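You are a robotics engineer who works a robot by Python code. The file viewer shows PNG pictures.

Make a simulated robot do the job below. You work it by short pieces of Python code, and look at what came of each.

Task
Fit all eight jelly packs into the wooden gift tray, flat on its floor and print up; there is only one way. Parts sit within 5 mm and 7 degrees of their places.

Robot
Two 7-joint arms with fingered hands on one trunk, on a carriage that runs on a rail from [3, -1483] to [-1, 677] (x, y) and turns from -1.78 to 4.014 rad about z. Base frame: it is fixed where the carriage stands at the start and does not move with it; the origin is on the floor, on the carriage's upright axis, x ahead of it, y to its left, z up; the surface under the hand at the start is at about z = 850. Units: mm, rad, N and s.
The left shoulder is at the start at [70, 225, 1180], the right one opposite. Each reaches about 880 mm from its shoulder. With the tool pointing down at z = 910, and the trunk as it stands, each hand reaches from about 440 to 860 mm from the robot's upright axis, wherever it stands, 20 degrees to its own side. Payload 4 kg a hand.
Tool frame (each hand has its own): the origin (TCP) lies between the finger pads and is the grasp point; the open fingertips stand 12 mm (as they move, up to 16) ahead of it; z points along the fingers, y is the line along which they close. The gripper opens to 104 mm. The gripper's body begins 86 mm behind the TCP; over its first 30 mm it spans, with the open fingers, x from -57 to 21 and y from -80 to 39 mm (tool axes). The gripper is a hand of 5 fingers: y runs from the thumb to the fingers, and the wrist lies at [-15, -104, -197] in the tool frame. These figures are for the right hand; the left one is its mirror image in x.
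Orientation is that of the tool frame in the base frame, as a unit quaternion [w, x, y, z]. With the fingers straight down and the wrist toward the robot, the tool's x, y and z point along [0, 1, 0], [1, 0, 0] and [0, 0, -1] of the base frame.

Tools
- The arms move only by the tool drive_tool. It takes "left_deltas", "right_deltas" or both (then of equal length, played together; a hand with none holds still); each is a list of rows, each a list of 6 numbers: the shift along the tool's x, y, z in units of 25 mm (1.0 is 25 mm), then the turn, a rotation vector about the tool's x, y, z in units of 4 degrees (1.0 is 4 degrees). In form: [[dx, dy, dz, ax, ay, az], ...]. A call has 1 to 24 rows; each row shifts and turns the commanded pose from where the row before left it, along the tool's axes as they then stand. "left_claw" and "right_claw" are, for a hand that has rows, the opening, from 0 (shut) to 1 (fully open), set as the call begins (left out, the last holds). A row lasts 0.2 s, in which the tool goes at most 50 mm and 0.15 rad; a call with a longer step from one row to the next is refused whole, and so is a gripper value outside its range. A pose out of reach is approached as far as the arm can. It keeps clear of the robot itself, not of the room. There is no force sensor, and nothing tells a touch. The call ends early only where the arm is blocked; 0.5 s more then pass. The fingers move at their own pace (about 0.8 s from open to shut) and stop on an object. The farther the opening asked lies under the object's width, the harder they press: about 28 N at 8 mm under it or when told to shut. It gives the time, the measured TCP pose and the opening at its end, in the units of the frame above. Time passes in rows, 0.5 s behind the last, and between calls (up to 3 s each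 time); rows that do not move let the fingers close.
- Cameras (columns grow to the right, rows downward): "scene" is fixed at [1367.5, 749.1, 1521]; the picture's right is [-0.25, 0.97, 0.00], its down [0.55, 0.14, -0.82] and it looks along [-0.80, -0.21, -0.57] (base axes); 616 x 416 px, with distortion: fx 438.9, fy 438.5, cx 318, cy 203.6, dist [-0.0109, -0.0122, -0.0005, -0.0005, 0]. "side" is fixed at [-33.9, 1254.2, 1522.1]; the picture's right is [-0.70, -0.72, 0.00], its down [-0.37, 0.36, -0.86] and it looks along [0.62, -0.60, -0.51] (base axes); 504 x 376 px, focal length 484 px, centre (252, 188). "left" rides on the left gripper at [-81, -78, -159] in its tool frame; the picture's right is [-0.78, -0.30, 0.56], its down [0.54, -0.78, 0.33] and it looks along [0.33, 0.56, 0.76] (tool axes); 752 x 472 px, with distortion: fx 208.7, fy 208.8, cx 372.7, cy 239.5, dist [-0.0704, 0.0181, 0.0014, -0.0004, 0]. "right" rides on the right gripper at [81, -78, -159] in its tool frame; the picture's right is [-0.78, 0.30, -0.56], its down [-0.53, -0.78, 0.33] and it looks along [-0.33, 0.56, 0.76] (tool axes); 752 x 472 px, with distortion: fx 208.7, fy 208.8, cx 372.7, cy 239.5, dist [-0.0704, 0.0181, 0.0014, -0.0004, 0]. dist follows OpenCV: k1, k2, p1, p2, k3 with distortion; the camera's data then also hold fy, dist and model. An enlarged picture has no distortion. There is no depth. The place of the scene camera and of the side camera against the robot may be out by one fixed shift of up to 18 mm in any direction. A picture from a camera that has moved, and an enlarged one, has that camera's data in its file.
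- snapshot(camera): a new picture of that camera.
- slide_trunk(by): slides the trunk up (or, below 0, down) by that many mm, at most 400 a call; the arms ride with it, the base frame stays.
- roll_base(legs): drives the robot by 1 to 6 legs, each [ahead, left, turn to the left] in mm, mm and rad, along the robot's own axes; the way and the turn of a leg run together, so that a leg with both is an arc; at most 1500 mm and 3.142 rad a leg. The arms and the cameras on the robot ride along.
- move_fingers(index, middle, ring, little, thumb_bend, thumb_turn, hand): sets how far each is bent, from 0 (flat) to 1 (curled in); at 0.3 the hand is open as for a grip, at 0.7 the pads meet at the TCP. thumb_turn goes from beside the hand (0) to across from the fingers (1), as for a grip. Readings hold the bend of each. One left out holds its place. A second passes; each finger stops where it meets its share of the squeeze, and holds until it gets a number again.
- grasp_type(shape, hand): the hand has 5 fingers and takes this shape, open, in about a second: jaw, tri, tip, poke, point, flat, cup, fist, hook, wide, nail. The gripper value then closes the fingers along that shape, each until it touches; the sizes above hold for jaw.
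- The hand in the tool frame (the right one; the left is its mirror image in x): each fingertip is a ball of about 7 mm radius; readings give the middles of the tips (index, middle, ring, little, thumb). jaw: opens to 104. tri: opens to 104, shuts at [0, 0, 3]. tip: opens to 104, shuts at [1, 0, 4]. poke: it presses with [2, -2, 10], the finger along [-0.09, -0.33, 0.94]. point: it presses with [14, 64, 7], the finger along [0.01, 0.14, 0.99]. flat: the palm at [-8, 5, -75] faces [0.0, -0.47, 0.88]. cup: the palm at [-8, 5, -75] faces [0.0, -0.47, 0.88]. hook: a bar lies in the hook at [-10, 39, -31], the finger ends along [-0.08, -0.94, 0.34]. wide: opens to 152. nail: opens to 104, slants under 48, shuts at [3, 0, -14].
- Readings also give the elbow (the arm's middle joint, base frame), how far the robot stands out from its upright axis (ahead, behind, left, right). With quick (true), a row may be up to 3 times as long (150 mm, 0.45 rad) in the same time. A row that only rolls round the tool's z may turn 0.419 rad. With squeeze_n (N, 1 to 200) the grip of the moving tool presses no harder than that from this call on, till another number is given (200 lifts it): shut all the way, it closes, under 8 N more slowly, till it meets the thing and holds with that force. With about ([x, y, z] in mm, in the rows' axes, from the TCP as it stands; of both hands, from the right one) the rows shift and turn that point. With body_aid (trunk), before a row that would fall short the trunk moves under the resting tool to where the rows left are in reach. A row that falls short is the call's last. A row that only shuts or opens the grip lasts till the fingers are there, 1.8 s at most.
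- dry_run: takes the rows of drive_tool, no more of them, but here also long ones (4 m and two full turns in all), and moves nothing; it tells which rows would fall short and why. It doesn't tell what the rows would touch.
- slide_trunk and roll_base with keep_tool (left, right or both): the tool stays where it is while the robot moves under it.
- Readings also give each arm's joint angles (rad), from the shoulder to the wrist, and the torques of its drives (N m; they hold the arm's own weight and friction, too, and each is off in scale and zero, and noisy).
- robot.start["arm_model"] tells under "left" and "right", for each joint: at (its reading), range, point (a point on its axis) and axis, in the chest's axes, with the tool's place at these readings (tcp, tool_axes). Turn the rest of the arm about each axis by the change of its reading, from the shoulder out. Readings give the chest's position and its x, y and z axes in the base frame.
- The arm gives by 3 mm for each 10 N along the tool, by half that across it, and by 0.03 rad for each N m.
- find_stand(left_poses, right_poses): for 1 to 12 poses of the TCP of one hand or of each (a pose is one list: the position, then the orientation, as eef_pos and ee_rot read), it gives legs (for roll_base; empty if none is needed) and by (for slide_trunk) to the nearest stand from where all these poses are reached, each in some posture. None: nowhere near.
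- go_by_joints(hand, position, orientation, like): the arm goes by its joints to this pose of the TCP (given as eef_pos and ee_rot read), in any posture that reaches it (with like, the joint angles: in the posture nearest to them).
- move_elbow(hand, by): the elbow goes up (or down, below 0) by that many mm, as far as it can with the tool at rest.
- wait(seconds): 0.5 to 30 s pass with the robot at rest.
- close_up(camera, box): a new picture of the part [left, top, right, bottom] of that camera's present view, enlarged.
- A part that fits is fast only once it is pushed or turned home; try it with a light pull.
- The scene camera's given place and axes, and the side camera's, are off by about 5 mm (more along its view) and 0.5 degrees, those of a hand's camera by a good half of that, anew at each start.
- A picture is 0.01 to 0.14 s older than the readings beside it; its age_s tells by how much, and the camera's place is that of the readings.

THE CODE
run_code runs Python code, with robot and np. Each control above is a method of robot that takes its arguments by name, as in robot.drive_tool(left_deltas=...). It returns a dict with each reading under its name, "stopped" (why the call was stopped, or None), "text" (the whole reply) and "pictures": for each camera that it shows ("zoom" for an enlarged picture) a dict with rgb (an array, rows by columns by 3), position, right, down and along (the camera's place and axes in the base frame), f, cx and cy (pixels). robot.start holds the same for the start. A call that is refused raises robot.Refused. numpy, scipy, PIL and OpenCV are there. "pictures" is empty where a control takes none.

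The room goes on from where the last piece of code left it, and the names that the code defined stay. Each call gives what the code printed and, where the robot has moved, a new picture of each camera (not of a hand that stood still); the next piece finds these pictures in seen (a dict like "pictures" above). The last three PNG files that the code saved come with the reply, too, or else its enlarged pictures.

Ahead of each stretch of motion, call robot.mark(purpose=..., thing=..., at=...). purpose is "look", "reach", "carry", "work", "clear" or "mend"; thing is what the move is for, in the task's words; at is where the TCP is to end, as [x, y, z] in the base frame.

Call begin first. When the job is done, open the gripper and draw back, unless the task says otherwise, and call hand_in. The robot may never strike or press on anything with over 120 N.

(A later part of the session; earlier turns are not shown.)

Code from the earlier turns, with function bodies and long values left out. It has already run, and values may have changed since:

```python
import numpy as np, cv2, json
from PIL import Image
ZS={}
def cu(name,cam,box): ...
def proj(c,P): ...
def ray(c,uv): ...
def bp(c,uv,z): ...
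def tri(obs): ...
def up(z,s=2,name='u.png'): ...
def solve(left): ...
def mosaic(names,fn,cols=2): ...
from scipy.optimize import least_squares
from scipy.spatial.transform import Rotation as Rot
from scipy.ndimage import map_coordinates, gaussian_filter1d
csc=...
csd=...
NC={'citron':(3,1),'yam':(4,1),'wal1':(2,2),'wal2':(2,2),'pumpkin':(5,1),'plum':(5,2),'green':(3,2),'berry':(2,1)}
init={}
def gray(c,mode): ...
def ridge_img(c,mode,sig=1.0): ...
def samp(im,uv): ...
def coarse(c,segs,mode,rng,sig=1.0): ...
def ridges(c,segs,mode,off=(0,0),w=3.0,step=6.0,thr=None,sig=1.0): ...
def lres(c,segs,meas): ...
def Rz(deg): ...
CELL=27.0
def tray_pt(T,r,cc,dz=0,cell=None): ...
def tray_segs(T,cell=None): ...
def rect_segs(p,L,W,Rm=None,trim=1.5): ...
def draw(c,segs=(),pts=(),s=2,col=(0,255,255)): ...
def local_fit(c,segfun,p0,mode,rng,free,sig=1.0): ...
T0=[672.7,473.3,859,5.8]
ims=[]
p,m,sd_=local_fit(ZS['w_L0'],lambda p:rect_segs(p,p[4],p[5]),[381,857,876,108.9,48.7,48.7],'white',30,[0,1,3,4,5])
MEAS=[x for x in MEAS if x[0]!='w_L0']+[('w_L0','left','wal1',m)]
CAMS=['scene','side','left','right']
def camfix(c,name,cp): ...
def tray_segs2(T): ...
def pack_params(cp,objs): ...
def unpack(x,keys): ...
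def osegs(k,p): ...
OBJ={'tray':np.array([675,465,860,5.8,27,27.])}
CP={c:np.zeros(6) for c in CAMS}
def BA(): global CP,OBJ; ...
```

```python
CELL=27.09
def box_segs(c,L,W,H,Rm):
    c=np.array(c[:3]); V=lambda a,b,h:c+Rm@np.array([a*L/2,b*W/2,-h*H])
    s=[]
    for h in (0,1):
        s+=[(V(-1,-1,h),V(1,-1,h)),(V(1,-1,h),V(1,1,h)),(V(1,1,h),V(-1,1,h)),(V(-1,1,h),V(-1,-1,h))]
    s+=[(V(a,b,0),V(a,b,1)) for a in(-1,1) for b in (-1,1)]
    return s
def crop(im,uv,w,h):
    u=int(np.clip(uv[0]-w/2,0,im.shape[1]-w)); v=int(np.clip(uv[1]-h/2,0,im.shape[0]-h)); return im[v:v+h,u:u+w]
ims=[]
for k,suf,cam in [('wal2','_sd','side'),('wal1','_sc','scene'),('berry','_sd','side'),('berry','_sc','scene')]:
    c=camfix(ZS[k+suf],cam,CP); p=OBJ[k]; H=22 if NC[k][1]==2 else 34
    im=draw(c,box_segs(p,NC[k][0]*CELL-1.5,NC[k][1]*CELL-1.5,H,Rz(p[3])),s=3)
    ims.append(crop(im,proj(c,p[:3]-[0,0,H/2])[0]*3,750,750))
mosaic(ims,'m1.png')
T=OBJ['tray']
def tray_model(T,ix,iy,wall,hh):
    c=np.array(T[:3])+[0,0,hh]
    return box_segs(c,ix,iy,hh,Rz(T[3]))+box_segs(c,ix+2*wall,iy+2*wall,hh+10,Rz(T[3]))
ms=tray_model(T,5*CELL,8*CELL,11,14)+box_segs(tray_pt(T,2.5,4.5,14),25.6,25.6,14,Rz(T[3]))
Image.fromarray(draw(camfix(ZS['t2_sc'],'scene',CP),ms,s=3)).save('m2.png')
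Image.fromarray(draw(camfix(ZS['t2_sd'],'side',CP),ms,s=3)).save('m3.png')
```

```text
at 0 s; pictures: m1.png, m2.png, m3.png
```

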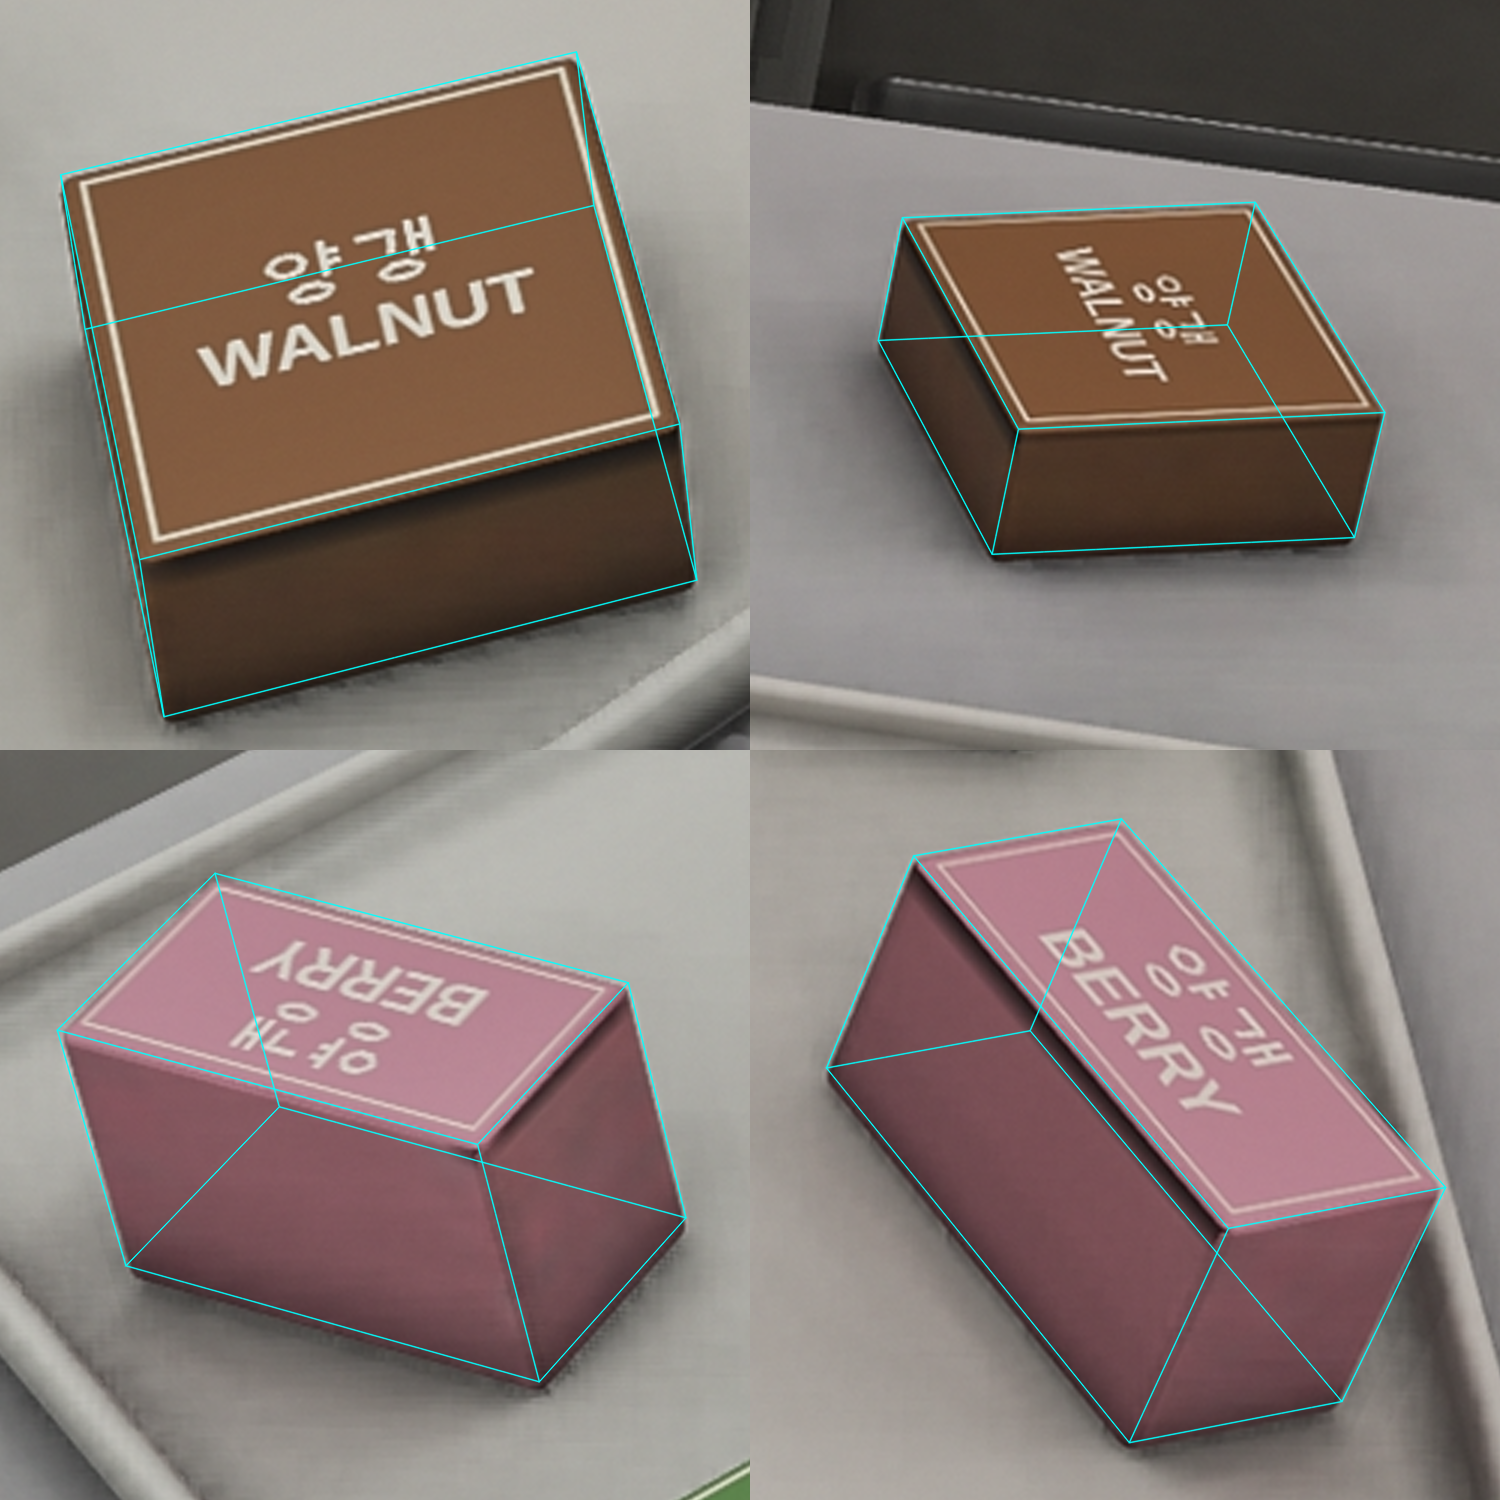

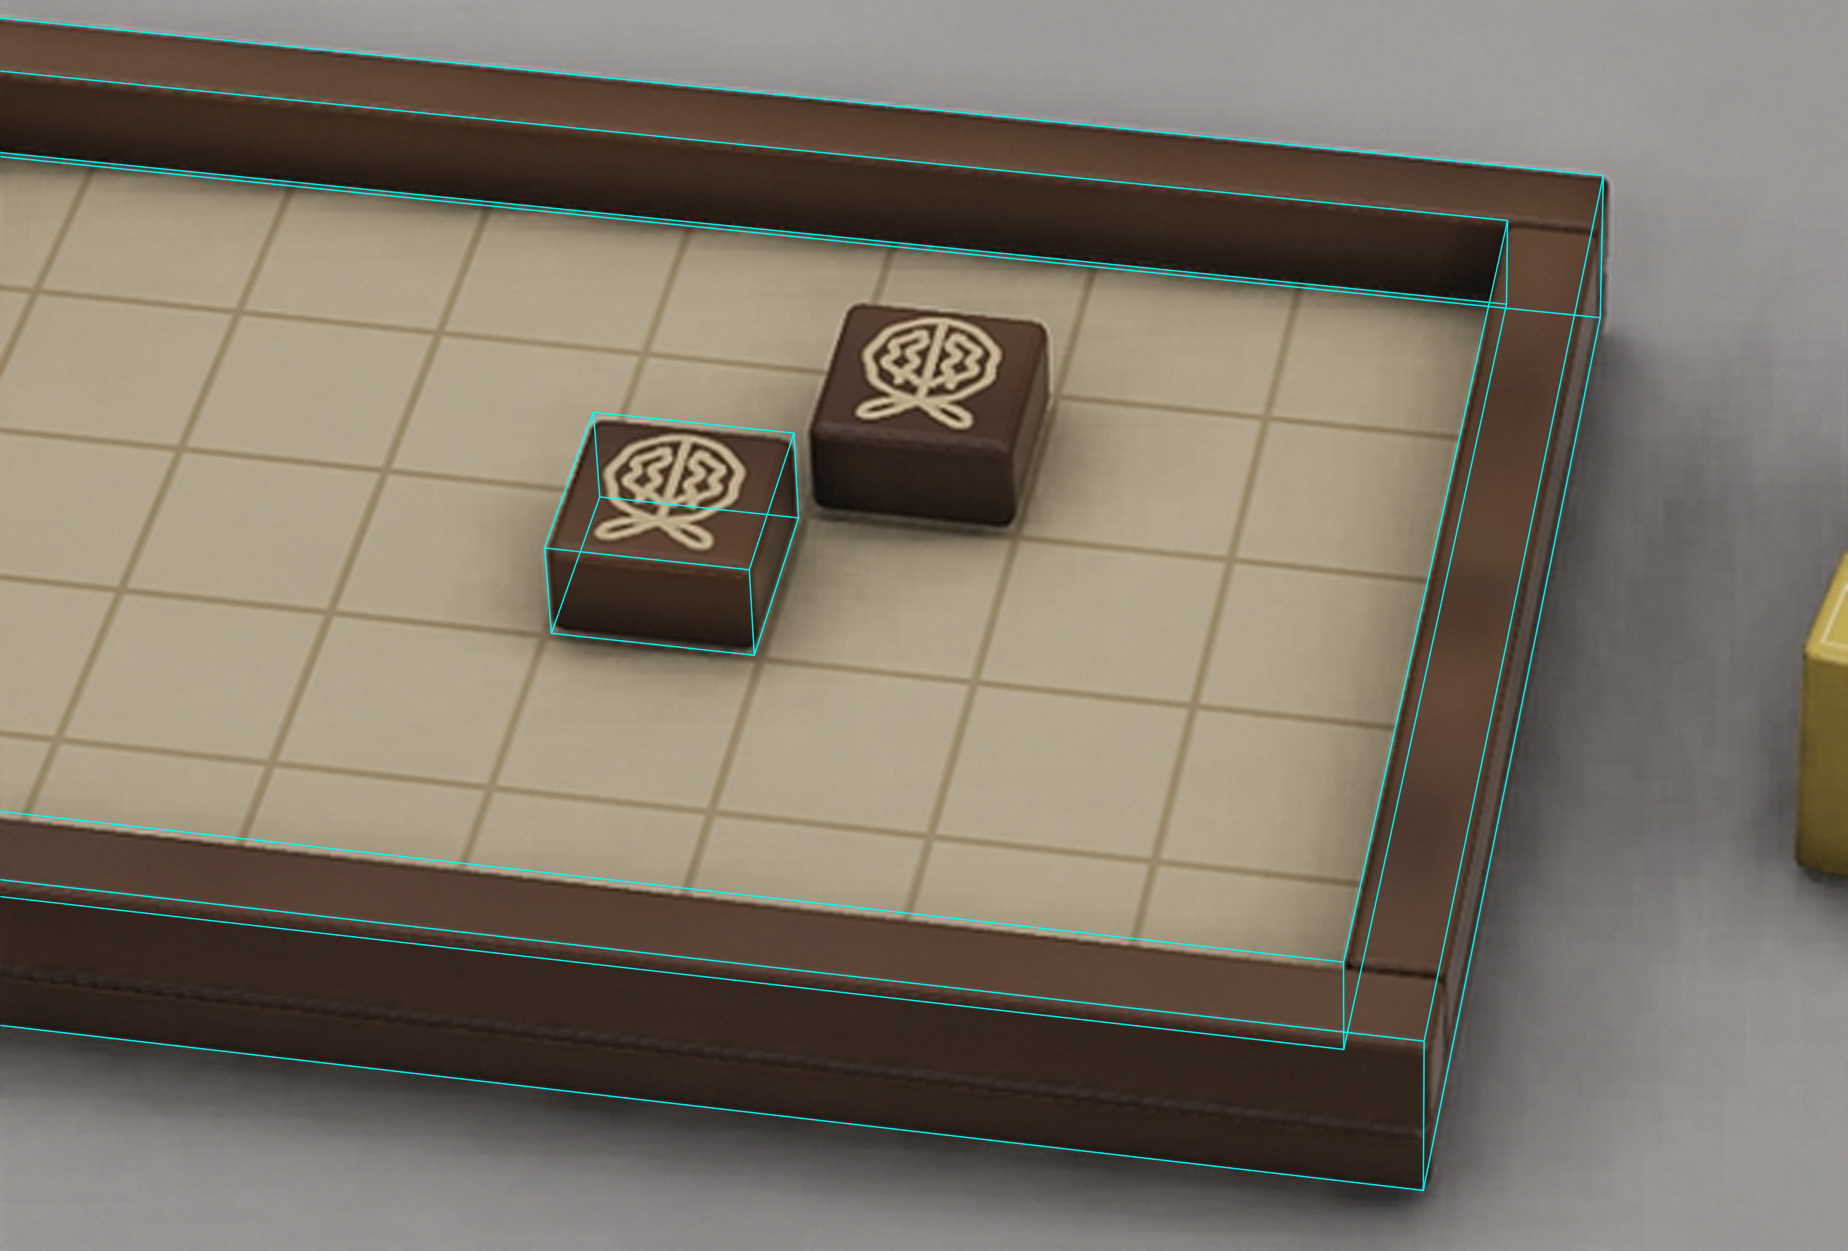

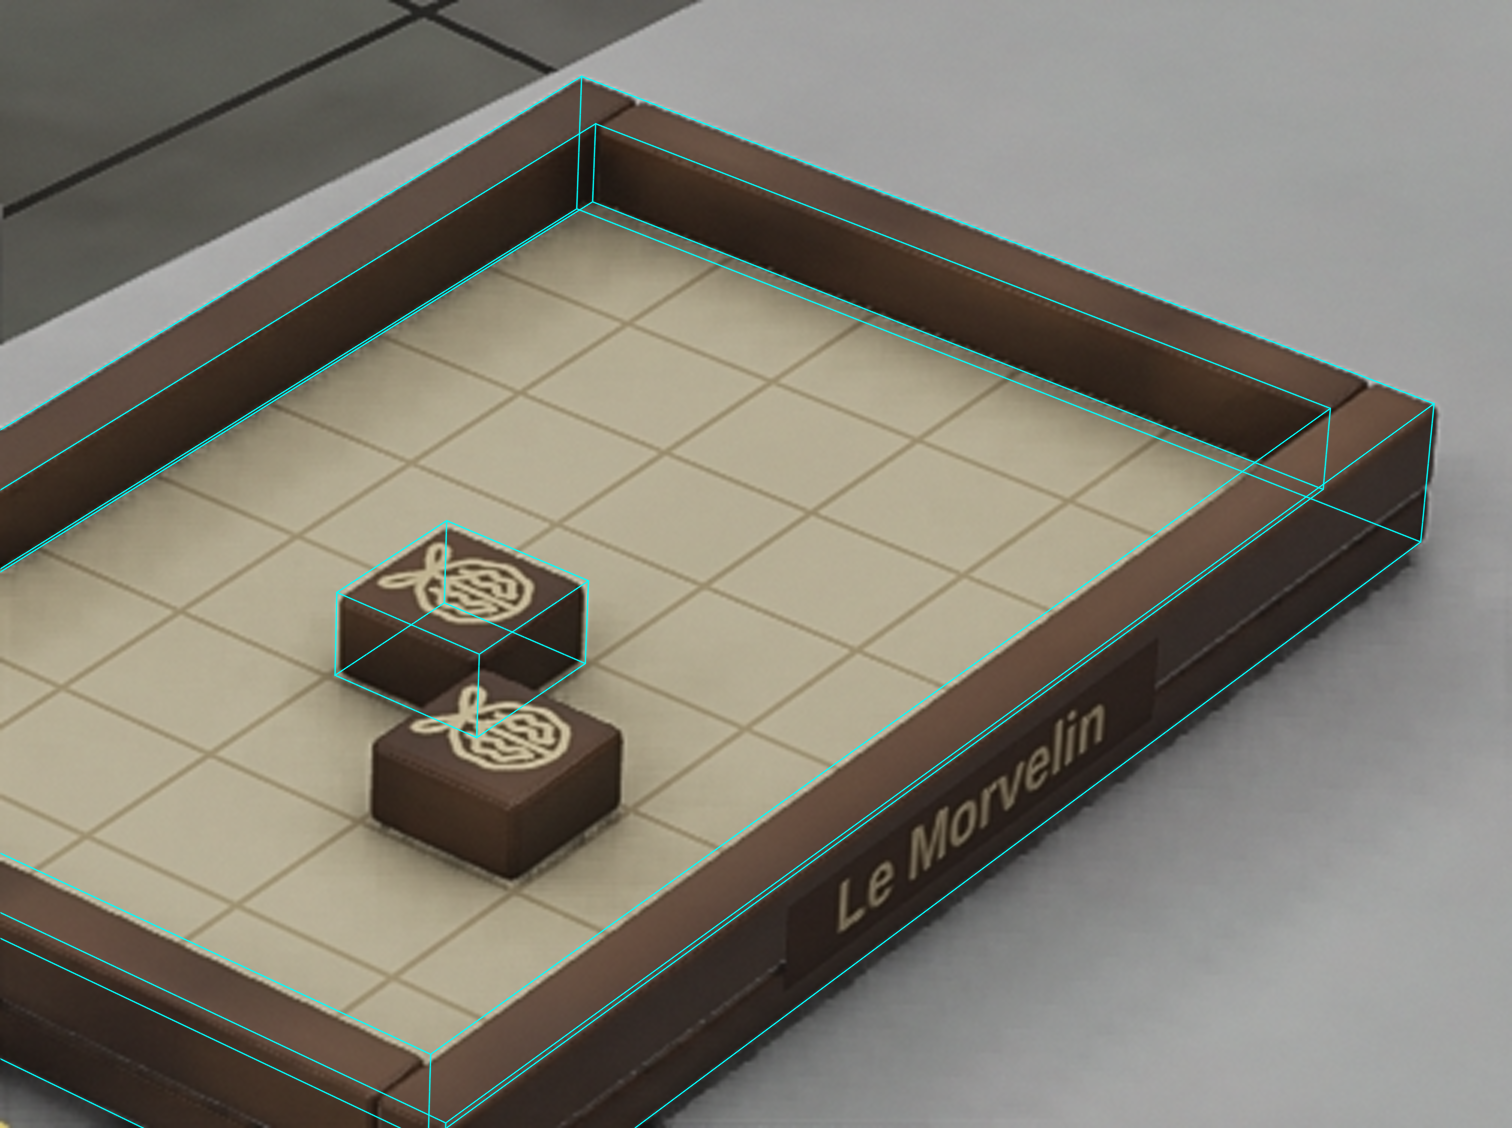

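```python
def edge_meas(c,a,b,w=3.5,n=8,lo=0.2,hi=0.8):
    im=c['rgb'].astype(np.float32); out=[]; s=np.arange(-w,w+.01,.25); H,W=im.shape[:2]
    for j in range(n):
        t=lo+(hi-lo)*np.linspace(j/n,(j+1)/n,7)
        uv=proj(c,a+(b-a)*t[:,None]); 
        if uv.min()<6 or uv[:,0].max()>W-6 or uv[:,1].max()>H-6: continue
        d=uv[-1]-uv[0]; d/=np.linalg.norm(d); nn=np.array([-d[1],d[0]])
        pr=np.stack([samp(im[...,k],uv[None]+s[:,None,None]*nn).mean(1) for k in range(3)],1)
        g=np.linalg.norm(gaussian_filter1d(pr,2,axis=0,order=1),axis=1); k=np.argmax(g)
        if k<2 or k>len(s)-3: continue
        ww=np.maximum(g-0.7*g[k],0); ww[np.abs(s-s[k])>1.5]=0
        out.append((uv[3]+nn*(ww*s).sum()/ww.sum(),g[k]))
    return out
# silhouette planes: for each measured point, the support distance of the box along the plane normal
rows=[];info=[]
for k in NC:
    for suf,cam in (('_sc','scene'),('_sd','side')):
        c=camfix(ZS[k+suf],cam,CP); p=OBJ[k]; H=24 if NC[k][1]==2 else 36; Rm=Rz(p[3])
        L,W=NC[k][0]*CELL-1.2,NC[k][1]*CELL-1.2; cen=p[:3]-[0,0,H/2]; hs=np.array([L,W,H])/2
        cl=Rm.T@(c['position']-cen)
        for ax in range(3):
            o=[i for i in range(3) if i!=ax]
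            for s0 in(-1,1):
                for s1 in (-1,1):
                    v0=s0*cl[o[0]]>hs[o[0]]; v1=s1*cl[o[1]]>hs[o[1]]
                    if v0==v1: continue
                    a=np.zeros(3);a[o[0]]=s0*(hs[o[0]]-.3);a[o[1]]=s1*(hs[o[1]]-.3);b=a.copy();a[ax]=-hs[ax];b[ax]=hs[ax]
                    m=edge_meas(c,cen+Rm@a,cen+Rm@b)
                    if len(m)<5: continue
                    ds=[]
                    for uv,g in m:
                        d=Rm.T@ray(c,uv)[0]; nn=np.cross(d,np.eye(3)[ax]); nn/=np.linalg.norm(nn)
                        if nn@(a+b)<0: nn=-nn
                        ds.append(nn@cl-np.abs(nn)@hs)
                    info.append((k,suf,ax,nn,np.median(ds),np.std(ds)))
for t in info:
    if t[5]<0.15: print(t[0],t[1],t[2],np.round(t[3],2).tolist(),round(t[4],2),round(t[5],2))
G=[t for t in info if t[5]<0.15 and (t[2]==2 or t[3][2]>0)]
A=np.array([[abs(t[3][0])+abs(t[3][1]),max(t[3][2],0),-(np.abs(t[3]).sum()-1)] for t in G]); y=np.array([t[4] for t in G])
s=least_squares(lambda x:A@x-y,np.zeros(3),loss='cauchy',f_scale=.1); print('half-size add, top add, radius',np.round(s.x,2).tolist(),np.std(A@s.x-y))
```

```text
citron _sc 1 [-0.64, -0.0, 0.76] -0.86 0.03
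citron _sc 1 [0.7, 0.0, -0.71] -0.77 0.12
citron _sc 2 [-0.19, 0.98, 0.0] -0.19 0.01
citron _sc 2 [0.25, -0.97, -0.0] -0.19 0.03
citron _sd 0 [0.0, -0.74, 0.67] -0.5 0.01
citron _sd 0 [-0.0, 0.77, -0.63] -0.48 0.02
citron _sd 1 [0.65, -0.0, 0.76] -0.71 0.05
citron _sd 2 [-0.65, -0.76, 0.0] -0.47 0.03
citron _sd 2 [0.59, 0.81, -0.0] -0.62 0.04
yam _sc 0 [0.0, -0.57, -0.82] -0.54 0.02
yam _sc 0 [-0.0, 0.54, 0.84] -0.23 0.03
yam _sc 1 [-1.0, 0.0, -0.02] 0.07 0.08
yam _sc 1 [0.98, -0.0, 0.19] -0.34 0.06
yam _sc 2 [-1.0, 0.01, -0.0] 0.08 0.07
yam _sc 2 [0.99, -0.12, 0.0] -0.3 0.02
yam _sd 0 [0.0, -0.87, 0.5] -1.31 0.01
yam _sd 0 [-0.0, 0.89, -0.45] -0.32 0.01
yam _sd 1 [-0.7, -0.0, 0.71] -0.53 0.01
yam _sd 1 [0.78, 0.0, -0.63] -0.69 0.01
yam _sd 2 [-0.46, 0.89, 0.0] -0.25 0.01
yam _sd 2 [0.56, -0.83, -0.0] -0.66 0.03
wal1 _sc 0 [0.0, -0.61, -0.79] -0.55 0.05
wal1 _sc 0 [-0.0, 0.58, 0.82] -1.62 0.02
wal1 _sc 1 [-0.86, 0.0, -0.51] -0.55 0.01
wal1 _sc 1 [0.82, -0.0, 0.57] -1.32 0.01
wal1 _sc 2 [-0.92, 0.4, -0.0] -0.4 0.01
wal1 _sc 2 [0.89, -0.46, 0.0] -0.38 0.03
wal1 _sd 0 [0.0, -0.91, 0.41] -0.5 0.01
wal1 _sd 0 [-0.0, 0.94, -0.34] -0.23 0.01
wal1 _sd 1 [-0.77, -0.0, 0.63] -1.23 0.0
wal1 _sd 1 [0.81, 0.0, -0.58] -0.42 0.01
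wal1 _sd 2 [-0.41, 0.91, 0.0] -0.33 0.03
wal1 _sd 2 [0.52, -0.85, -0.0] -0.51 0.03
wal2 _sc 0 [-0.0, 0.97, -0.24] -0.13 0.01
wal2 _sc 1 [0.63, 0.0, -0.78] -0.47 0.01
wal2 _sc 2 [-0.18, 0.98, 0.0] -0.07 0.02
wal2 _sc 2 [0.25, -0.97, -0.0] -0.35 0.02
wal2 _sd 0 [0.0, -0.99, 0.11] -0.15 0.01
wal2 _sd 0 [-0.0, 1.0, -0.03] -0.44 0.06
wal2 _sd 1 [-0.74, 0.0, -0.67] -0.65 0.02
wal2 _sd 1 [0.7, -0.0, 0.71] -1.2 0.0
wal2 _sd 2 [-0.12, -0.99, 0.0] -0.23 0.02
wal2 _sd 2 [0.03, 1.0, -0.0] 0.09 0.03
pumpkin _sc 0 [0.0, -0.85, -0.52] -0.31 0.01
pumpkin _sc 0 [-0.0, 0.83, 0.56] -1.32 0.02
pumpkin _sc 1 [-0.67, -0.0, 0.74] -0.52 0.01
pumpkin _sc 1 [0.77, 0.0, -0.64] -0.59 0.02
pumpkin _sc 2 [-0.5, -0.86, 0.0] -0.37 0.02
pumpkin _sc 2 [0.61, 0.79, -0.0] -0.67 0.01
pumpkin _sd 0 [-0.0, 0.72, -0.7] -0.54 0.03
pumpkin _sd 1 [-0.9, 0.0, -0.43] -0.53 0.01
pumpkin _sd 1 [0.82, -0.0, 0.58] -0.52 0.02
pumpkin _sd 2 [-0.91, -0.42, 0.0] -0.46 0.03
pumpkin _sd 2 [0.82, 0.57, -0.0] -0.65 0.01
plum _sc 0 [0.0, -0.74, -0.67] -0.64 0.01
plum _sc 0 [-0.0, 0.7, 0.72] -1.18 0.02
plum _sc 1 [-1.0, -0.0, 0.04] -0.03 0.01
plum _sc 1 [0.99, -0.0, 0.16] -0.24 0.02
plum _sc 2 [-1.0, -0.05, 0.0] -0.16 0.01
plum _sc 2 [0.99, -0.17, 0.0] -0.31 0.02
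plum _sd 0 [0.0, -0.64, 0.77] -1.11 0.03
plum _sd 0 [-0.0, 0.68, -0.74] -0.53 0.02
plum _sd 1 [-0.77, -0.0, 0.64] -1.13 0.13
plum _sd 1 [0.86, 0.0, -0.51] -0.6 0.01
plum _sd 2 [-0.81, 0.59, 0.0] -0.56 0.04
plum _sd 2 [0.89, -0.46, -0.0] -0.58 0.02
green _sc 0 [0.0, -0.67, -0.74] -0.58 0.01
green _sc 1 [-0.95, 0.0, -0.31] -0.32 0.01
green _sc 1 [0.91, -0.0, 0.42] -0.41 0.01
green _sc 2 [-0.96, 0.26, -0.0] -0.26 0.01
green _sc 2 [0.93, -0.37, 0.0] -0.44 0.02
green _sd 0 [0.0, -0.7, 0.71] -1.2 0.02
green _sd 0 [-0.0, 0.74, -0.67] -0.51 0.01
green _sd 1 [-0.91, -0.0, 0.41] -0.43 0.01
green _sd 1 [0.95, 0.0, -0.31] -0.36 0.01
green _sd 2 [-0.9, 0.44, 0.0] -0.41 0.02
green _sd 2 [0.95, -0.31, -0.0] -0.39 0.01
berry _sc 0 [0.0, -0.78, -0.63] -0.52 0.01
berry _sc 1 [-0.79, -0.0, 0.61] -1.23 0.02
berry _sc 1 [0.84, 0.0, -0.54] -0.48 0.02
berry _sc 2 [-0.74, -0.67, 0.0] -0.51 0.01
berry _sc 2 [0.79, 0.61, -0.0] -0.41 0.13
berry _sd 0 [0.0, -0.76, 0.65] -1.22 0.01
berry _sd 0 [-0.0, 0.79, -0.61] -0.36 0.03
berry _sd 1 [-0.78, 0.0, -0.62] -0.41 0.01
berry _sd 1 [0.74, -0.0, 0.67] -1.17 0.02
berry _sd 2 [-0.72, -0.7, 0.0] -0.51 0.02
berry _sd 2 [0.66, 0.75, -0.0] -0.55 0.01
half-size add, top add, radius [0.08, -0.81, 1.64] 0.26303192416954224
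at 0 s; pictures: none, as the robot has not moved
```

```python
T=OBJ['tray']; Rm=Rz(T[3]); info=[]
def sil_box(c,cen,hs,Rm,tag,which=None,lo=.2,hi=.8):
    cl=Rm.T@(c['position']-cen); out=[]
    for ax in range(3):
        o=[i for i in range(3) if i!=ax]
        for s0 in(-1,1):
            for s1 in (-1,1):
                v0=s0*cl[o[0]]>hs[o[0]]; v1=s1*cl[o[1]]>hs[o[1]]
                if v0==v1 or (which is not None and ax!=which): continue
                a=np.zeros(3);a[o[0]]=s0*(hs[o[0]]-.3);a[o[1]]=s1*(hs[o[1]]-.3);b=a.copy();a[ax]=-hs[ax];b[ax]=hs[ax]
                m=edge_meas(c,cen+Rm@a,cen+Rm@b,lo=lo,hi=hi)
                if len(m)<4: continue
                ds=[]
                for uv,g in m:
                    d=Rm.T@ray(c,uv)[0]; nn=np.cross(d,np.eye(3)[ax]); nn/=np.linalg.norm(nn)
                    if nn@(a+b)<0: nn=-nn
                    ds.append(nn@cl-np.abs(nn)@hs)
                out.append((tag,ax,np.round(nn,2).tolist(),round(float(np.median(ds)),2),round(float(np.std(ds)),2)))
    return out
for n,cam in [('t2_sc','scene'),('t1_sc','scene'),('t1_sd','side'),('t_L0','left'),('t_R0','right')]:
    c=camfix(ZS[n],cam,CP)
    for tag,cen,hs,wh in [('x+',[2.5*CELL+5.5,0,7],[5.5,4*CELL,7],1),('x-',[-2.5*CELL-5.5,0,7],[5.5,4*CELL,7],1),('y+',[0,4*CELL+5.5,7],[2.5*CELL,5.5,7],0),('y-',[0,-4*CELL-5.5,7],[2.5*CELL,5.5,7],0),('blkA',[0,.5*CELL,7],[12.5,12.5,7],None),('blkB',[-CELL,1.5*CELL,7],[12.5,12.5,7],None)]:
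        for o in sil_box(c,T[:3]+Rm@np.array(cen),np.array(hs),Rm,tag,wh):
            if o[4]<0.2: print(n,o)
```

```text
t2_sc ('x+', 1, [-0.71, -0.0, 0.71], -0.82, 0.02)
t2_sc ('x-', 1, [-0.63, -0.0, 0.77], -0.17, 0.01)
t2_sc ('x-', 1, [0.65, 0.0, -0.76], 0.03, 0.02)
t2_sc ('y+', 0, [0.0, -0.99, 0.16], -0.21, 0.01)
t2_sc ('y+', 0, [-0.0, 0.99, -0.14], 0.62, 0.02)
t2_sc ('blkA', 0, [0.0, -0.95, 0.31], -0.06, 0.02)
t2_sc ('blkA', 0, [-0.0, 0.96, -0.27], 0.05, 0.02)
t2_sc ('blkA', 1, [0.69, 0.0, -0.73], -0.39, 0.01)
t2_sc ('blkA', 2, [-0.25, 0.97, 0.0], 0.22, 0.01)
t2_sc ('blkA', 2, [0.29, -0.96, -0.0], 0.14, 0.01)
t2_sc ('blkB', 0, [0.0, -0.96, 0.27], 0.04, 0.02)
t2_sc ('blkB', 1, [0.67, 0.0, -0.74], -0.34, 0.02)
t2_sc ('blkB', 2, [-0.21, 0.98, 0.0], 0.22, 0.03)
t2_sc ('blkB', 2, [0.24, -0.97, -0.0], 0.27, 0.03)
t1_sc ('x+', 1, [-0.71, -0.0, 0.71], -0.81, 0.02)
t1_sc ('x-', 1, [-0.63, -0.0, 0.77], -0.17, 0.01)
t1_sc ('x-', 1, [0.65, 0.0, -0.76], 0.06, 0.02)
t1_sc ('y-', 0, [0.0, -0.89, 0.46], 0.2, 0.01)
t1_sc ('y-', 0, [-0.0, 0.9, -0.44], 0.12, 0.02)
t1_sc ('blkA', 0, [0.0, -0.95, 0.31], -0.02, 0.01)
t1_sc ('blkA', 0, [-0.0, 0.96, -0.27], -0.0, 0.02)
t1_sc ('blkA', 1, [0.69, 0.0, -0.73], -0.38, 0.02)
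t1_sc ('blkA', 2, [-0.25, 0.97, 0.0], 0.16, 0.02)
t1_sc ('blkA', 2, [0.29, -0.96, -0.0], 0.19, 0.02)
t1_sc ('blkB', 0, [0.0, -0.96, 0.27], 0.1, 0.02)
t1_sc ('blkB', 1, [0.67, 0.0, -0.74], -0.32, 0.01)
t1_sc ('blkB', 2, [-0.21, 0.98, 0.0], 0.13, 0.02)
t1_sc ('blkB', 2, [0.24, -0.97, -0.0], 0.29, 0.02)
t1_sd ('x+', 1, [-0.69, 0.0, -0.72], -0.04, 0.01)
t1_sd ('x+', 1, [0.68, -0.0, 0.73], -0.17, 0.01)
t1_sd ('x-', 1, [0.76, -0.0, 0.65], -0.79, 0.02)
t1_sd ('y+', 0, [0.0, -0.66, 0.75], -0.83, 0.01)
t1_sd ('y+', 0, [-0.0, 0.67, -0.74], -0.17, 0.04)
t1_sd ('y-', 0, [-0.0, 0.57, -0.82], -0.04, 0.01)
t1_sd ('blkA', 0, [0.0, -0.61, 0.79], -0.66, 0.01)
t1_sd ('blkA', 1, [0.71, -0.0, 0.7], -0.66, 0.03)
t1_sd ('blkA', 2, [-0.81, -0.58, 0.0], -0.08, 0.04)
t1_sd ('blkA', 2, [0.79, 0.61, -0.0], -0.07, 0.03)
t1_sd ('blkB', 0, [0.0, -0.62, 0.78], -0.55, 0.15)
t1_sd ('blkB', 0, [-0.0, 0.64, -0.77], -0.46, 0.01)
t1_sd ('blkB', 1, [-0.75, 0.0, -0.66], -0.48, 0.01)
t1_sd ('blkB', 2, [-0.81, -0.58, 0.0], -0.12, 0.03)
t1_sd ('blkB', 2, [0.79, 0.61, -0.0], -0.12, 0.03)
t_L0 ('x+', 1, [-0.63, 0.0, -0.78], -0.18, 0.02)
t_L0 ('x+', 1, [0.6, -0.0, 0.8], -0.27, 0.02)
t_L0 ('x-', 1, [0.73, -0.0, 0.68], -0.86, 0.01)
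t_L0 ('y+', 0, [0.0, -0.94, -0.34], -0.01, 0.11)
t_L0 ('y+', 0, [-0.0, 0.93, 0.37], 0.35, 0.17)
t_L0 ('y-', 0, [0.0, -0.98, 0.21], 0.55, 0.02)
t_L0 ('y-', 0, [-0.0, 0.98, -0.18], 0.08, 0.02)
t_L0 ('blkA', 0, [-0.0, 0.99, 0.16], 0.1, 0.01)
t_L0 ('blkA', 1, [-0.69, 0.0, -0.72], -0.52, 0.02)
t_L0 ('blkA', 1, [0.66, -0.0, 0.75], -0.64, 0.07)
t_L0 ('blkA', 2, [-0.15, 0.99, -0.0], 0.22, 0.05)
t_L0 ('blkA', 2, [0.08, -1.0, 0.0], 0.31, 0.03)
t_L0 ('blkB', 0, [-0.0, 0.97, 0.22], -0.06, 0.02)
t_L0 ('blkB', 1, [0.68, -0.0, 0.73], -0.66, 0.05)
t_L0 ('blkB', 2, [-0.22, 0.98, -0.0], 0.03, 0.03)
t_L0 ('blkB', 2, [0.15, -0.99, 0.0], 0.34, 0.02)
t_R0 ('x+', 1, [-0.9, 0.0, -0.43], -0.12, 0.02)
t_R0 ('x+', 1, [0.89, -0.0, 0.46], 0.27, 0.04)
t_R0 ('x-', 1, [0.98, -0.0, 0.2], -0.32, 0.02)
t_R0 ('y-', 0, [0.0, -0.9, -0.44], 0.7, 0.06)
t_R0 ('y-', 0, [-0.0, 0.88, 0.47], -0.58, 0.01)
t_R0 ('blkA', 0, [0.0, -0.8, -0.6], -0.32, 0.01)
t_R0 ('blkA', 0, [-0.0, 0.77, 0.63], -0.54, 0.01)
t_R0 ('blkA', 1, [-0.95, 0.0, -0.3], -0.01, 0.02)
t_R0 ('blkA', 1, [0.94, -0.0, 0.35], -0.13, 0.02)
t_R0 ('blkA', 2, [-0.93, 0.36, -0.0], 0.07, 0.01)
t_R0 ('blkA', 2, [0.9, -0.44, 0.0], 0.04, 0.02)
t_R0 ('blkB', 0, [0.0, -0.78, -0.63], -0.31, 0.03)
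t_R0 ('blkB', 1, [-0.97, 0.0, -0.25], 0.02, 0.01)
t_R0 ('blkB', 1, [0.95, -0.0, 0.3], -0.01, 0.01)
t_R0 ('blkB', 2, [0.93, -0.36, 0.0], 0.15, 0.02)
at 0 s; pictures: none, as the robot has not moved
```

```python
AM=robot.start['arm_model']
def fk(q,hand='left',pts=False):
    M=AM[hand]; R=np.eye(3); t=np.zeros(3); P=[];A=[]
    for i in range(7):
        a=np.array(M['axis'][i]);a=a/np.linalg.norm(a);p=np.array(M['point'][i])
        P.append(R@p+t);A.append(R@a)
        th=q[i]-M['at'][i];K=np.array([[0,-a[2],a[1]],[a[2],0,-a[0]],[-a[1],a[0],0]])
        Ri=np.eye(3)+np.sin(th)*K+(1-np.cos(th))*K@K
        t=t+R@(p-Ri@p);R=R@Ri
    o=(R@np.array(M['tcp'])+t,R@np.array(M['tool_axes']).T)
    return (*o,np.array(P),np.array(A)) if pts else o
def Rtool(psi): return Rz(psi)@np.array([[0,1,0],[1,0,0],[0,0,-1.]])
def quat(R): x=Rot.from_matrix(R).as_quat(); return [x[3],x[0],x[1],x[2]]
def qR(q): return Rot.from_quat([q[1],q[2],q[3],q[0]]).as_matrix()
def ik(p,R,q0,hand='left',it=40,pull=0.15):
    rg=np.array(AM[hand]['range']); q=np.array(q0,float); mid=rg.mean(1);hr=(rg[:,1]-rg[:,0])/2
    for k in range(it):
        t,Rc,P,A=fk(q,hand,True)
        e=np.r_[(p-t)/300,Rot.from_matrix(R@Rc.T).as_rotvec()]
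        J=np.r_[np.cross(A,t-P).T/300,A.T]
        Ji=J.T@np.linalg.inv(J@J.T+1e-3*np.eye(6))
        g=-((q-mid)/hr)**5*pull*(k<it-6)
        dq=Ji@e+(np.eye(7)-Ji@J)@g; dq*=min(1,0.4/max(np.abs(dq).max(),1e-9))
        q=np.clip(q+dq,rg[:,0],rg[:,1])
    t,Rc=fk(q,hand)
    return q,np.linalg.norm(p-t)+300*np.linalg.norm(Rot.from_matrix(R@Rc.T).as_rotvec()),np.minimum(q-rg[:,0],rg[:,1]-q)
T=OBJ['tray']; ty=T[3]
SLOT={'green':(1,1.5),'plum':(4,2.5),'W':(2,7),'V':(4,7),'berry':(1.5,4),'yam':(2.5,2),'pumpkin':(.5,5.5),'citron':(3.5,5.5)}
poses={}
for k,psi in [('green',0),('plum',0),('wal2',-25.4),('wal1',-71),('berry',-63),('yam',7),('pumpkin',-63),('citron',-94)]: poses['pick '+k]=(np.r_[OBJ[k][:2],885],psi)
poses['pick wal1b']=(np.r_[OBJ['wal1'][:2],885],19)
for k,psi in [('green',0),('plum',0),('V',0),('W',-90),('berry',0),('yam',0),('pumpkin',0),('citron',-90)]: poses['put '+k]=(tray_pt(T,*SLOT[k],30),psi+ty)
q0=AM['left']['at']
def evalstand(by,hd,dz,verbose=False):
    ms=[]
    for n,(p,psi) in poses.items():
        pc=Rz(-hd)@(p-[0,by,1180.9+dz]); q,e,mg=ik(pc,Rtool(psi-hd),[0.5,0.7,0.6,1.6,1.0,-1.2,0.2],it=30)
        mg2=mg.copy(); mg2[3]=min(2.513-q[3],q[3]-0.4)
        ms.append(mg2.min() if e<2 else -e/100)
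        if verbose: print(n,np.round(q,2).tolist(),round(e,1),round(ms[-1],2),Rz(hd)@fk(q,pts=True)[2][3]+[0,by,1180.9+dz])
    return np.array(ms)
import time; t0=time.time(); res=[]
for by in (520,600,670):
    for hd in (0,-15,-30,-45):
        for dz in (0,100,200):
            m=evalstand(by,hd,dz); res.append((m.min(),by,hd,dz,list(poses)[m.argmin()],np.sort(m)[1]))
for r_ in sorted(res,reverse=True)[:14]: print(r_)
print(time.time()-t0)
```

```text
(np.float64(0.0784755203148188), 670, -45, 200, 'pick berry', np.float64(0.18081868156135084))
(np.float64(-0.056320831756328744), 600, -15, 100, 'pick berry', np.float64(0.03362703019817026))
(np.float64(-0.17527697765512212), 600, -30, 100, 'pick yam', np.float64(-0.1292232884244134))
(np.float64(-0.18320361270609048), 670, -30, 200, 'put plum', np.float64(0.06278896595922046))
(np.float64(-0.4209291318050582), 600, -45, 200, 'pick berry', np.float64(0.07418716633172467))
(np.float64(-0.4380671669283835), 670, -30, 100, 'pick wal1b', np.float64(0.06524503028980044))
(np.float64(-0.44658908250368534), 600, -30, 200, 'pick berry', np.float64(0.27139542491320456))
(np.float64(-0.5230633206690457), 520, -45, 100, 'pick berry', np.float64(-0.5187097674047565))
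(np.float64(-0.6236334793975813), 600, -15, 200, 'pick berry', np.float64(-0.16985949478152798))
(np.float64(-0.6363103079020922), 670, -45, 100, 'pick wal1b', np.float64(-0.35735349006403555))
(np.float64(-0.6847659511504551), 670, -15, 100, 'put yam', np.float64(-0.5479093015335521))
(np.float64(-0.7488522468250254), 520, -15, 100, 'pick berry', np.float64(0.03627225402141532))
(np.float64(-0.7720484250836932), 600, -45, 100, 'pick yam', np.float64(0.009621148909491062))
(np.float64(-0.8676782692640889), 520, 0, 0, 'pick berry', np.float64(-0.07687575947175501))
9.639965772628784
at 0 s; pictures: none, as the robot has not moved
```

```python
for st in [(670,-30,120),(630,-25,130),(670,-35,60),(450,-10,100)]:
    print('==',st); evalstand(*st,verbose=True)
print(robot.find_stand(left_poses=[[*map(float,p),*map(float,quat(Rtool(psi)))] for n,(p,psi) in poses.items() if n.startswith('pick') and n!='pick wal1b' or n in('put green','put plum','put W','put citron')])['text'])
```

```text
== (670, -30, 120)
pick green [-0.32, 0.44, 0.74, 1.85, 0.55, -1.21, 0.01] 0.0 0.67 [ 182.7 1006.2 1009.7]
pick plum [0.24, 0.51, 0.06, 1.55, 0.21, -1.25, 0.47] 0.0 0.76 [ 334.6  928.2 1017.7]
pick wal2 [-0.48, 0.3, 0.78, 2.06, 0.82, -1.26, -0.42] 0.0 0.45 [ 113.1  995.6 1009.5]
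pick wal1 [-0.69, 0.24, 0.69, 2.27, 1.14, -1.42, -1.04] 0.0 0.25 [  47.7 1008.2 1039.3]
pick berry [0.2, 0.94, 0.35, 0.84, 1.38, -1.39, -1.41] 0.0 0.44 [ 361.4 1042.3 1112.7]
pick yam [-0.46, 0.08, -0.28, 2.4, -0.56, -1.51, 0.84] 0.0 0.12 [ 67.2 916.  988.9]
pick pumpkin [-0.13, 0.71, 0.31, 1.68, 1.16, -1.25, -0.78] 0.0 0.75 [ 274.  1031.6 1045.7]
pick citron [0.48, 0.61, -0.31, 1.36, 1.23, -1.34, -1.03] 0.0 0.67 [ 394.9  922.  1059.5]
pick wal1b [-0.79, 0.0, 0.26, 2.51, -0.23, -1.25, 0.74] 0.1 -0.0 [ -20.3  948.4 1046.9]
put green [0.77, -0.09, -0.56, 0.97, -0.27, -1.41, 1.15] 0.0 0.31 [ 365.8  669.6 1070.4]
put plum [0.89, -0.04, -0.46, 0.75, -0.23, -1.24, 1.06] 0.0 0.35 [ 398.9  671.6 1101.1]
put V [0.58, 0.16, -0.31, 1.29, -0.18, -1.39, 0.87] 0.0 0.56 [ 371.2  770.9 1030.2]
put W [0.62, 0.45, -0.41, 1.26, 1.04, -1.24, -0.78] 0.0 0.77 [ 411.3  854.9 1058.8]
put berry [0.62, 0.02, -0.46, 1.25, -0.28, -1.47, 1.03] 0.0 0.42 [ 355.   721.7 1034.1]
put yam [0.82, -0.07, -0.51, 0.88, -0.24, -1.33, 1.1] 0.0 0.34 [ 382.1  672.3 1083. ]
put pumpkin [0.47, 0.05, -0.42, 1.48, -0.31, -1.54, 0.97] 0.0 0.46 [ 326.1  753.5 1006.4]
put citron [0.81, 0.34, -0.45, 0.93, 1.05, -1.19, -0.9] 0.0 0.53 [ 438.8  798.8 1090.1]
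== (630, -25, 130)
pick green [-0.25, 0.5, 0.67, 1.74, 0.6, -1.16, -0.05] 0.0 0.78 [ 180.7  986.6 1024.1]
pick plum [0.3, 0.48, 0.03, 1.48, 0.23, -1.19, 0.39] 0.0 0.82 [ 322.3  903.3 1029.2]
pick wal2 [-0.43, 0.37, 0.73, 1.96, 0.86, -1.24, -0.49] 0.0 0.55 [ 111.2  977.  1021.2]
pick wal1 [-0.66, 0.32, 0.66, 2.17, 1.19, -1.43, -1.11] 0.0 0.34 [  44.2  989.8 1049.2]
pick berry [0.53, 0.92, 0.15, 0.54, 1.31, -1.41, -1.59] 0.0 0.14 [ 381.9  999.9 1144. ]
pick yam [-0.5, 0.11, -0.23, 2.39, -0.47, -1.42, 0.77] 0.0 0.13 [  41.9  894.5 1003.9]
pick pumpkin [-0.03, 0.72, 0.22, 1.58, 1.2, -1.26, -0.87] 0.0 0.75 [ 265.4 1005.6 1057.9]
pick citron [0.52, 0.58, -0.36, 1.28, 1.24, -1.35, -1.12] 0.0 0.65 [ 380.1  899.7 1070.5]
pick wal1b [-0.74, 0.01, 0.34, 2.46, -0.12, -1.19, 0.6] 0.0 0.06 [ -33.6  903.4 1047.8]
put green [0.73, -0.1, -0.6, 1.01, -0.25, -1.39, 1.12] 0.0 0.3 [ 355.   662.7 1071.5]
put plum [0.86, -0.06, -0.5, 0.76, -0.2, -1.21, 1.02] 0.0 0.34 [ 389.2  662.3 1104.5]
put V [0.58, 0.15, -0.34, 1.28, -0.16, -1.34, 0.83] 0.0 0.55 [ 358.   758.4 1038.7]
put W [0.64, 0.42, -0.44, 1.21, 1.06, -1.24, -0.86] 0.0 0.77 [ 396.   836.6 1069. ]
put berry [0.59, 0.01, -0.49, 1.26, -0.26, -1.43, 0.99] 0.0 0.41 [ 342.   712.8 1039. ]
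put yam [0.79, -0.08, -0.55, 0.91, -0.23, -1.31, 1.07] 0.0 0.32 [ 371.7  664.3 1085.2]
put pumpkin [0.45, 0.05, -0.45, 1.49, -0.29, -1.5, 0.94] 0.0 0.46 [ 311.3  744.  1012.6]
put citron [0.83, 0.3, -0.48, 0.87, 1.07, -1.19, -0.99] 0.0 0.47 [ 426.6  779.9 1102.3]
== (670, -35, 60)
pick green [-0.4, 0.47, 0.94, 1.96, 0.64, -1.35, 0.03] 0.0 0.55 [ 197.  1011.7  963.7]
pick plum [0.15, 0.68, 0.14, 1.71, 0.34, -1.38, 0.56] 0.0 0.63 [359.6 957.1 984.9]
pick wal2 [-0.54, 0.31, 1.0, 2.18, 0.92, -1.4, -0.36] 0.0 0.33 [ 128.1 1001.   962.2]
pick wal1 [-0.76, 0.21, 0.92, 2.4, 1.28, -1.54, -0.95] 0.0 0.12 [  57.7 1009.6  993.5]
pick berry [-0.09, 1.02, 0.62, 1.01, 1.46, -1.46, -1.3] 0.0 0.55 [ 356.5 1055.9 1071.8]
pick yam [-0.45, 0.06, -0.22, 2.51, -0.56, -1.7, 0.75] 51.6 -0.52 [ 90.  902.6 926.5]
pick pumpkin [-0.29, 0.77, 0.54, 1.82, 1.25, -1.33, -0.68] 0.0 0.67 [ 284.9 1043.5 1009.2]
pick citron [0.41, 0.78, -0.22, 1.54, 1.33, -1.38, -0.89] 0.0 0.63 [ 416.3  942.7 1025. ]
pick wal1b [-0.86, -0.06, 0.43, 2.51, -0.11, -1.38, 0.68] 150.2 -1.5 [ -20.9  946.6 1005.4]
put green [0.75, 0.01, -0.48, 1.22, -0.24, -1.61, 1.08] 0.0 0.4 [ 383.6  667.8 1005. ]
put plum [0.84, 0.09, -0.41, 1.05, -0.17, -1.46, 0.99] 0.0 0.49 [ 416.8  679.7 1029.2]
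put V [0.58, 0.29, -0.27, 1.49, -0.1, -1.58, 0.85] 0.0 0.43 [398.3 776.8 976.9]
put W [0.59, 0.62, -0.37, 1.45, 1.12, -1.31, -0.63] 0.0 0.7 [ 437.1  873.2 1018.2]
put berry [0.62, 0.11, -0.39, 1.46, -0.24, -1.65, 0.97] 0.0 0.35 [376.8 717.4 975.6]
put yam [0.79, 0.05, -0.45, 1.15, -0.21, -1.54, 1.03] 0.0 0.45 [ 400.4  674.9 1015.5]
put pumpkin [0.49, 0.14, -0.34, 1.67, -0.27, -1.73, 0.92] 0.0 0.28 [351.6 746.4 950.9]
put citron [0.77, 0.52, -0.43, 1.17, 1.1, -1.29, -0.73] 0.0 0.72 [ 460.2  819.7 1038.4]
== (450, -10, 100)
pick green [0.13, 0.79, 0.4, 1.24, 0.88, -1.11, -0.38] 0.0 0.84 [ 198.5  894.6 1051.8]
pick plum [0.54, 0.54, -0.07, 1.2, 0.48, -1.11, 0.05] 0.0 0.8 [ 302.6  801.5 1040.3]
pick wal2 [-0.18, 0.75, 0.57, 1.53, 1.16, -1.26, -0.74] 0.0 0.75 [ 122.9  899.6 1039.9]
pick wal1 [-0.53, 0.75, 0.63, 1.81, 1.51, -1.5, -1.32] 0.0 0.5 [  44.7  915.  1064.9]
pick berry [0.9, 0.88, -0.13, 0.43, 1.2, -1.65, -1.76] 152.4 -1.52 [ 334.1  884.1 1161.1]
pick yam [-0.5, 0.25, 0.17, 2.43, 0.09, -1.34, 0.36] 0.0 0.08 [-13.9 768.7 982.3]
pick pumpkin [0.41, 0.82, -0.06, 1.14, 1.38, -1.4, -1.23] 0.0 0.6 [ 259.3  885.5 1076.1]
pick citron [0.74, 0.59, -0.49, 1.06, 1.39, -1.51, -1.4] 0.0 0.5 [ 343.2  802.6 1080.5]
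pick wal1b [-0.5, 0.22, 0.68, 2.27, 0.42, -1.29, 0.14] 0.0 0.24 [-20.2 769.7 985.3]
put green [0.62, 0.02, -0.63, 1.37, -0.12, -1.45, 0.87] 0.0 0.42 [ 314.5  618.7 1013.2]
put plum [0.77, 0.04, -0.57, 1.09, -0.03, -1.28, 0.78] 0.0 0.44 [ 354.5  619.6 1049.4]
put V [0.6, 0.24, -0.39, 1.36, 0.07, -1.31, 0.6] 0.0 0.64 [ 321.4  697.  1018.2]
put W [0.76, 0.46, -0.52, 1.12, 1.25, -1.38, -1.1] 0.0 0.63 [ 354.7  759.1 1068.4]
put berry [0.54, 0.13, -0.52, 1.5, -0.07, -1.44, 0.76] 0.0 0.53 [ 300.8  659.9 1000.2]
put yam [0.69, 0.04, -0.6, 1.25, -0.07, -1.37, 0.83] 0.0 0.44 [ 334.5  621.  1029.5]
put pumpkin [0.42, 0.19, -0.45, 1.68, -0.07, -1.48, 0.71] 0.0 0.52 [269.2 687.7 982.3]
put citron [0.93, 0.31, -0.55, 0.8, 1.21, -1.34, -1.21] 0.0 0.4 [ 392.3  703.2 1098.6]
legs: [[-1.4, 677.3, 0.0], [0.0, 0.0, -0.524]]
by: 100.0
at 0 s; pictures: scene, side
```

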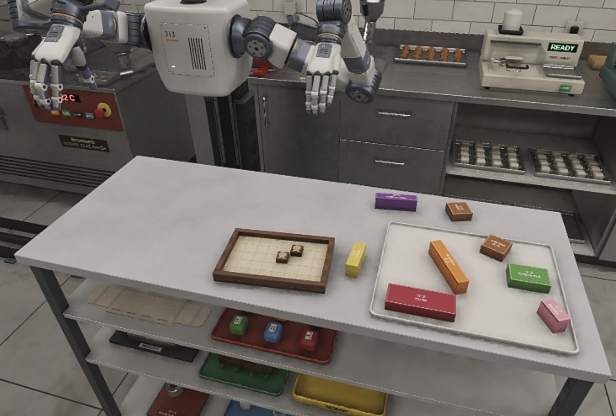

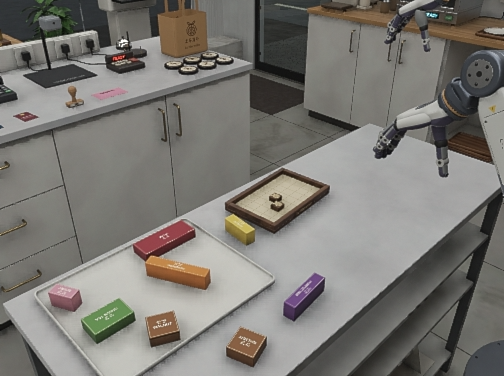

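```python
def show(r,keys=('clock','stopped','left_eef_pos','left_ee_rot','left_finger_gap','left_bend','left_fingertips','left_joint angles','chest position','robot x, y, heading')):
    for k in keys: print(k,':',r.get(k))
robot.mark(purpose='reach',thing='green tea jelly pack',at=[599,998,880])
r=robot.slide_trunk(by=125); print(r['stopped'])
r=robot.roll_base(legs=[[-1.3,660,0],[0,0,-0.49]]); show(r)
r=robot.grasp_type(shape='tri',hand='left'); show(r); LAST=r
```

```text
None
clock : 7.5
stopped : None
left_eef_pos : [507.1, 915.6, 1225.6]
left_ee_rot : [0.0, 0.858, 0.514, 0.0]
left_finger_gap : 103.6
left_bend : [0.3, 0.3, 0.3, 0.3, 0.3, 0.97]
left_fingertips : [[-6.3, 58.1, 3.3], [11.6, 59.2, 4.4], [28.0, 59.7, 0.3], [43.2, 57.9, -19.0], [-0.2, -58.2, 2.4]]
left_joint angles : [-0.368, 1.1, 1.21, 2.246, 1.468, -1.834, 0.236]
chest position : [-1.2, 656.7, 1305.0]
robot x, y, heading : [-1.4, 652.8, -0.49]
clock : 8.4
stopped : None
left_eef_pos : [507.5, 914.5, 1226.2]
left_ee_rot : [0.0, 0.858, 0.514, 0.0]
left_finger_gap : 102.0
left_bend : [0.31, 0.3, 0.93, 0.93, 0.3, 0.97]
left_fingertips : [[-8.9, 57.5, 3.2], [9.1, 59.7, 4.2], [24.7, -7.3, -52.2], [35.9, -8.7, -56.4], [-0.2, -58.2, 2.4]]
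left_joint angles : [-0.368, 1.1, 1.21, 2.248, 1.468, -1.834, 0.236]
chest position : [-0.5, 656.1, 1304.9]
robot x, y, heading : [-1.4, 652.7, -0.49]
at 8 s; pictures: scene, right, left, side
```

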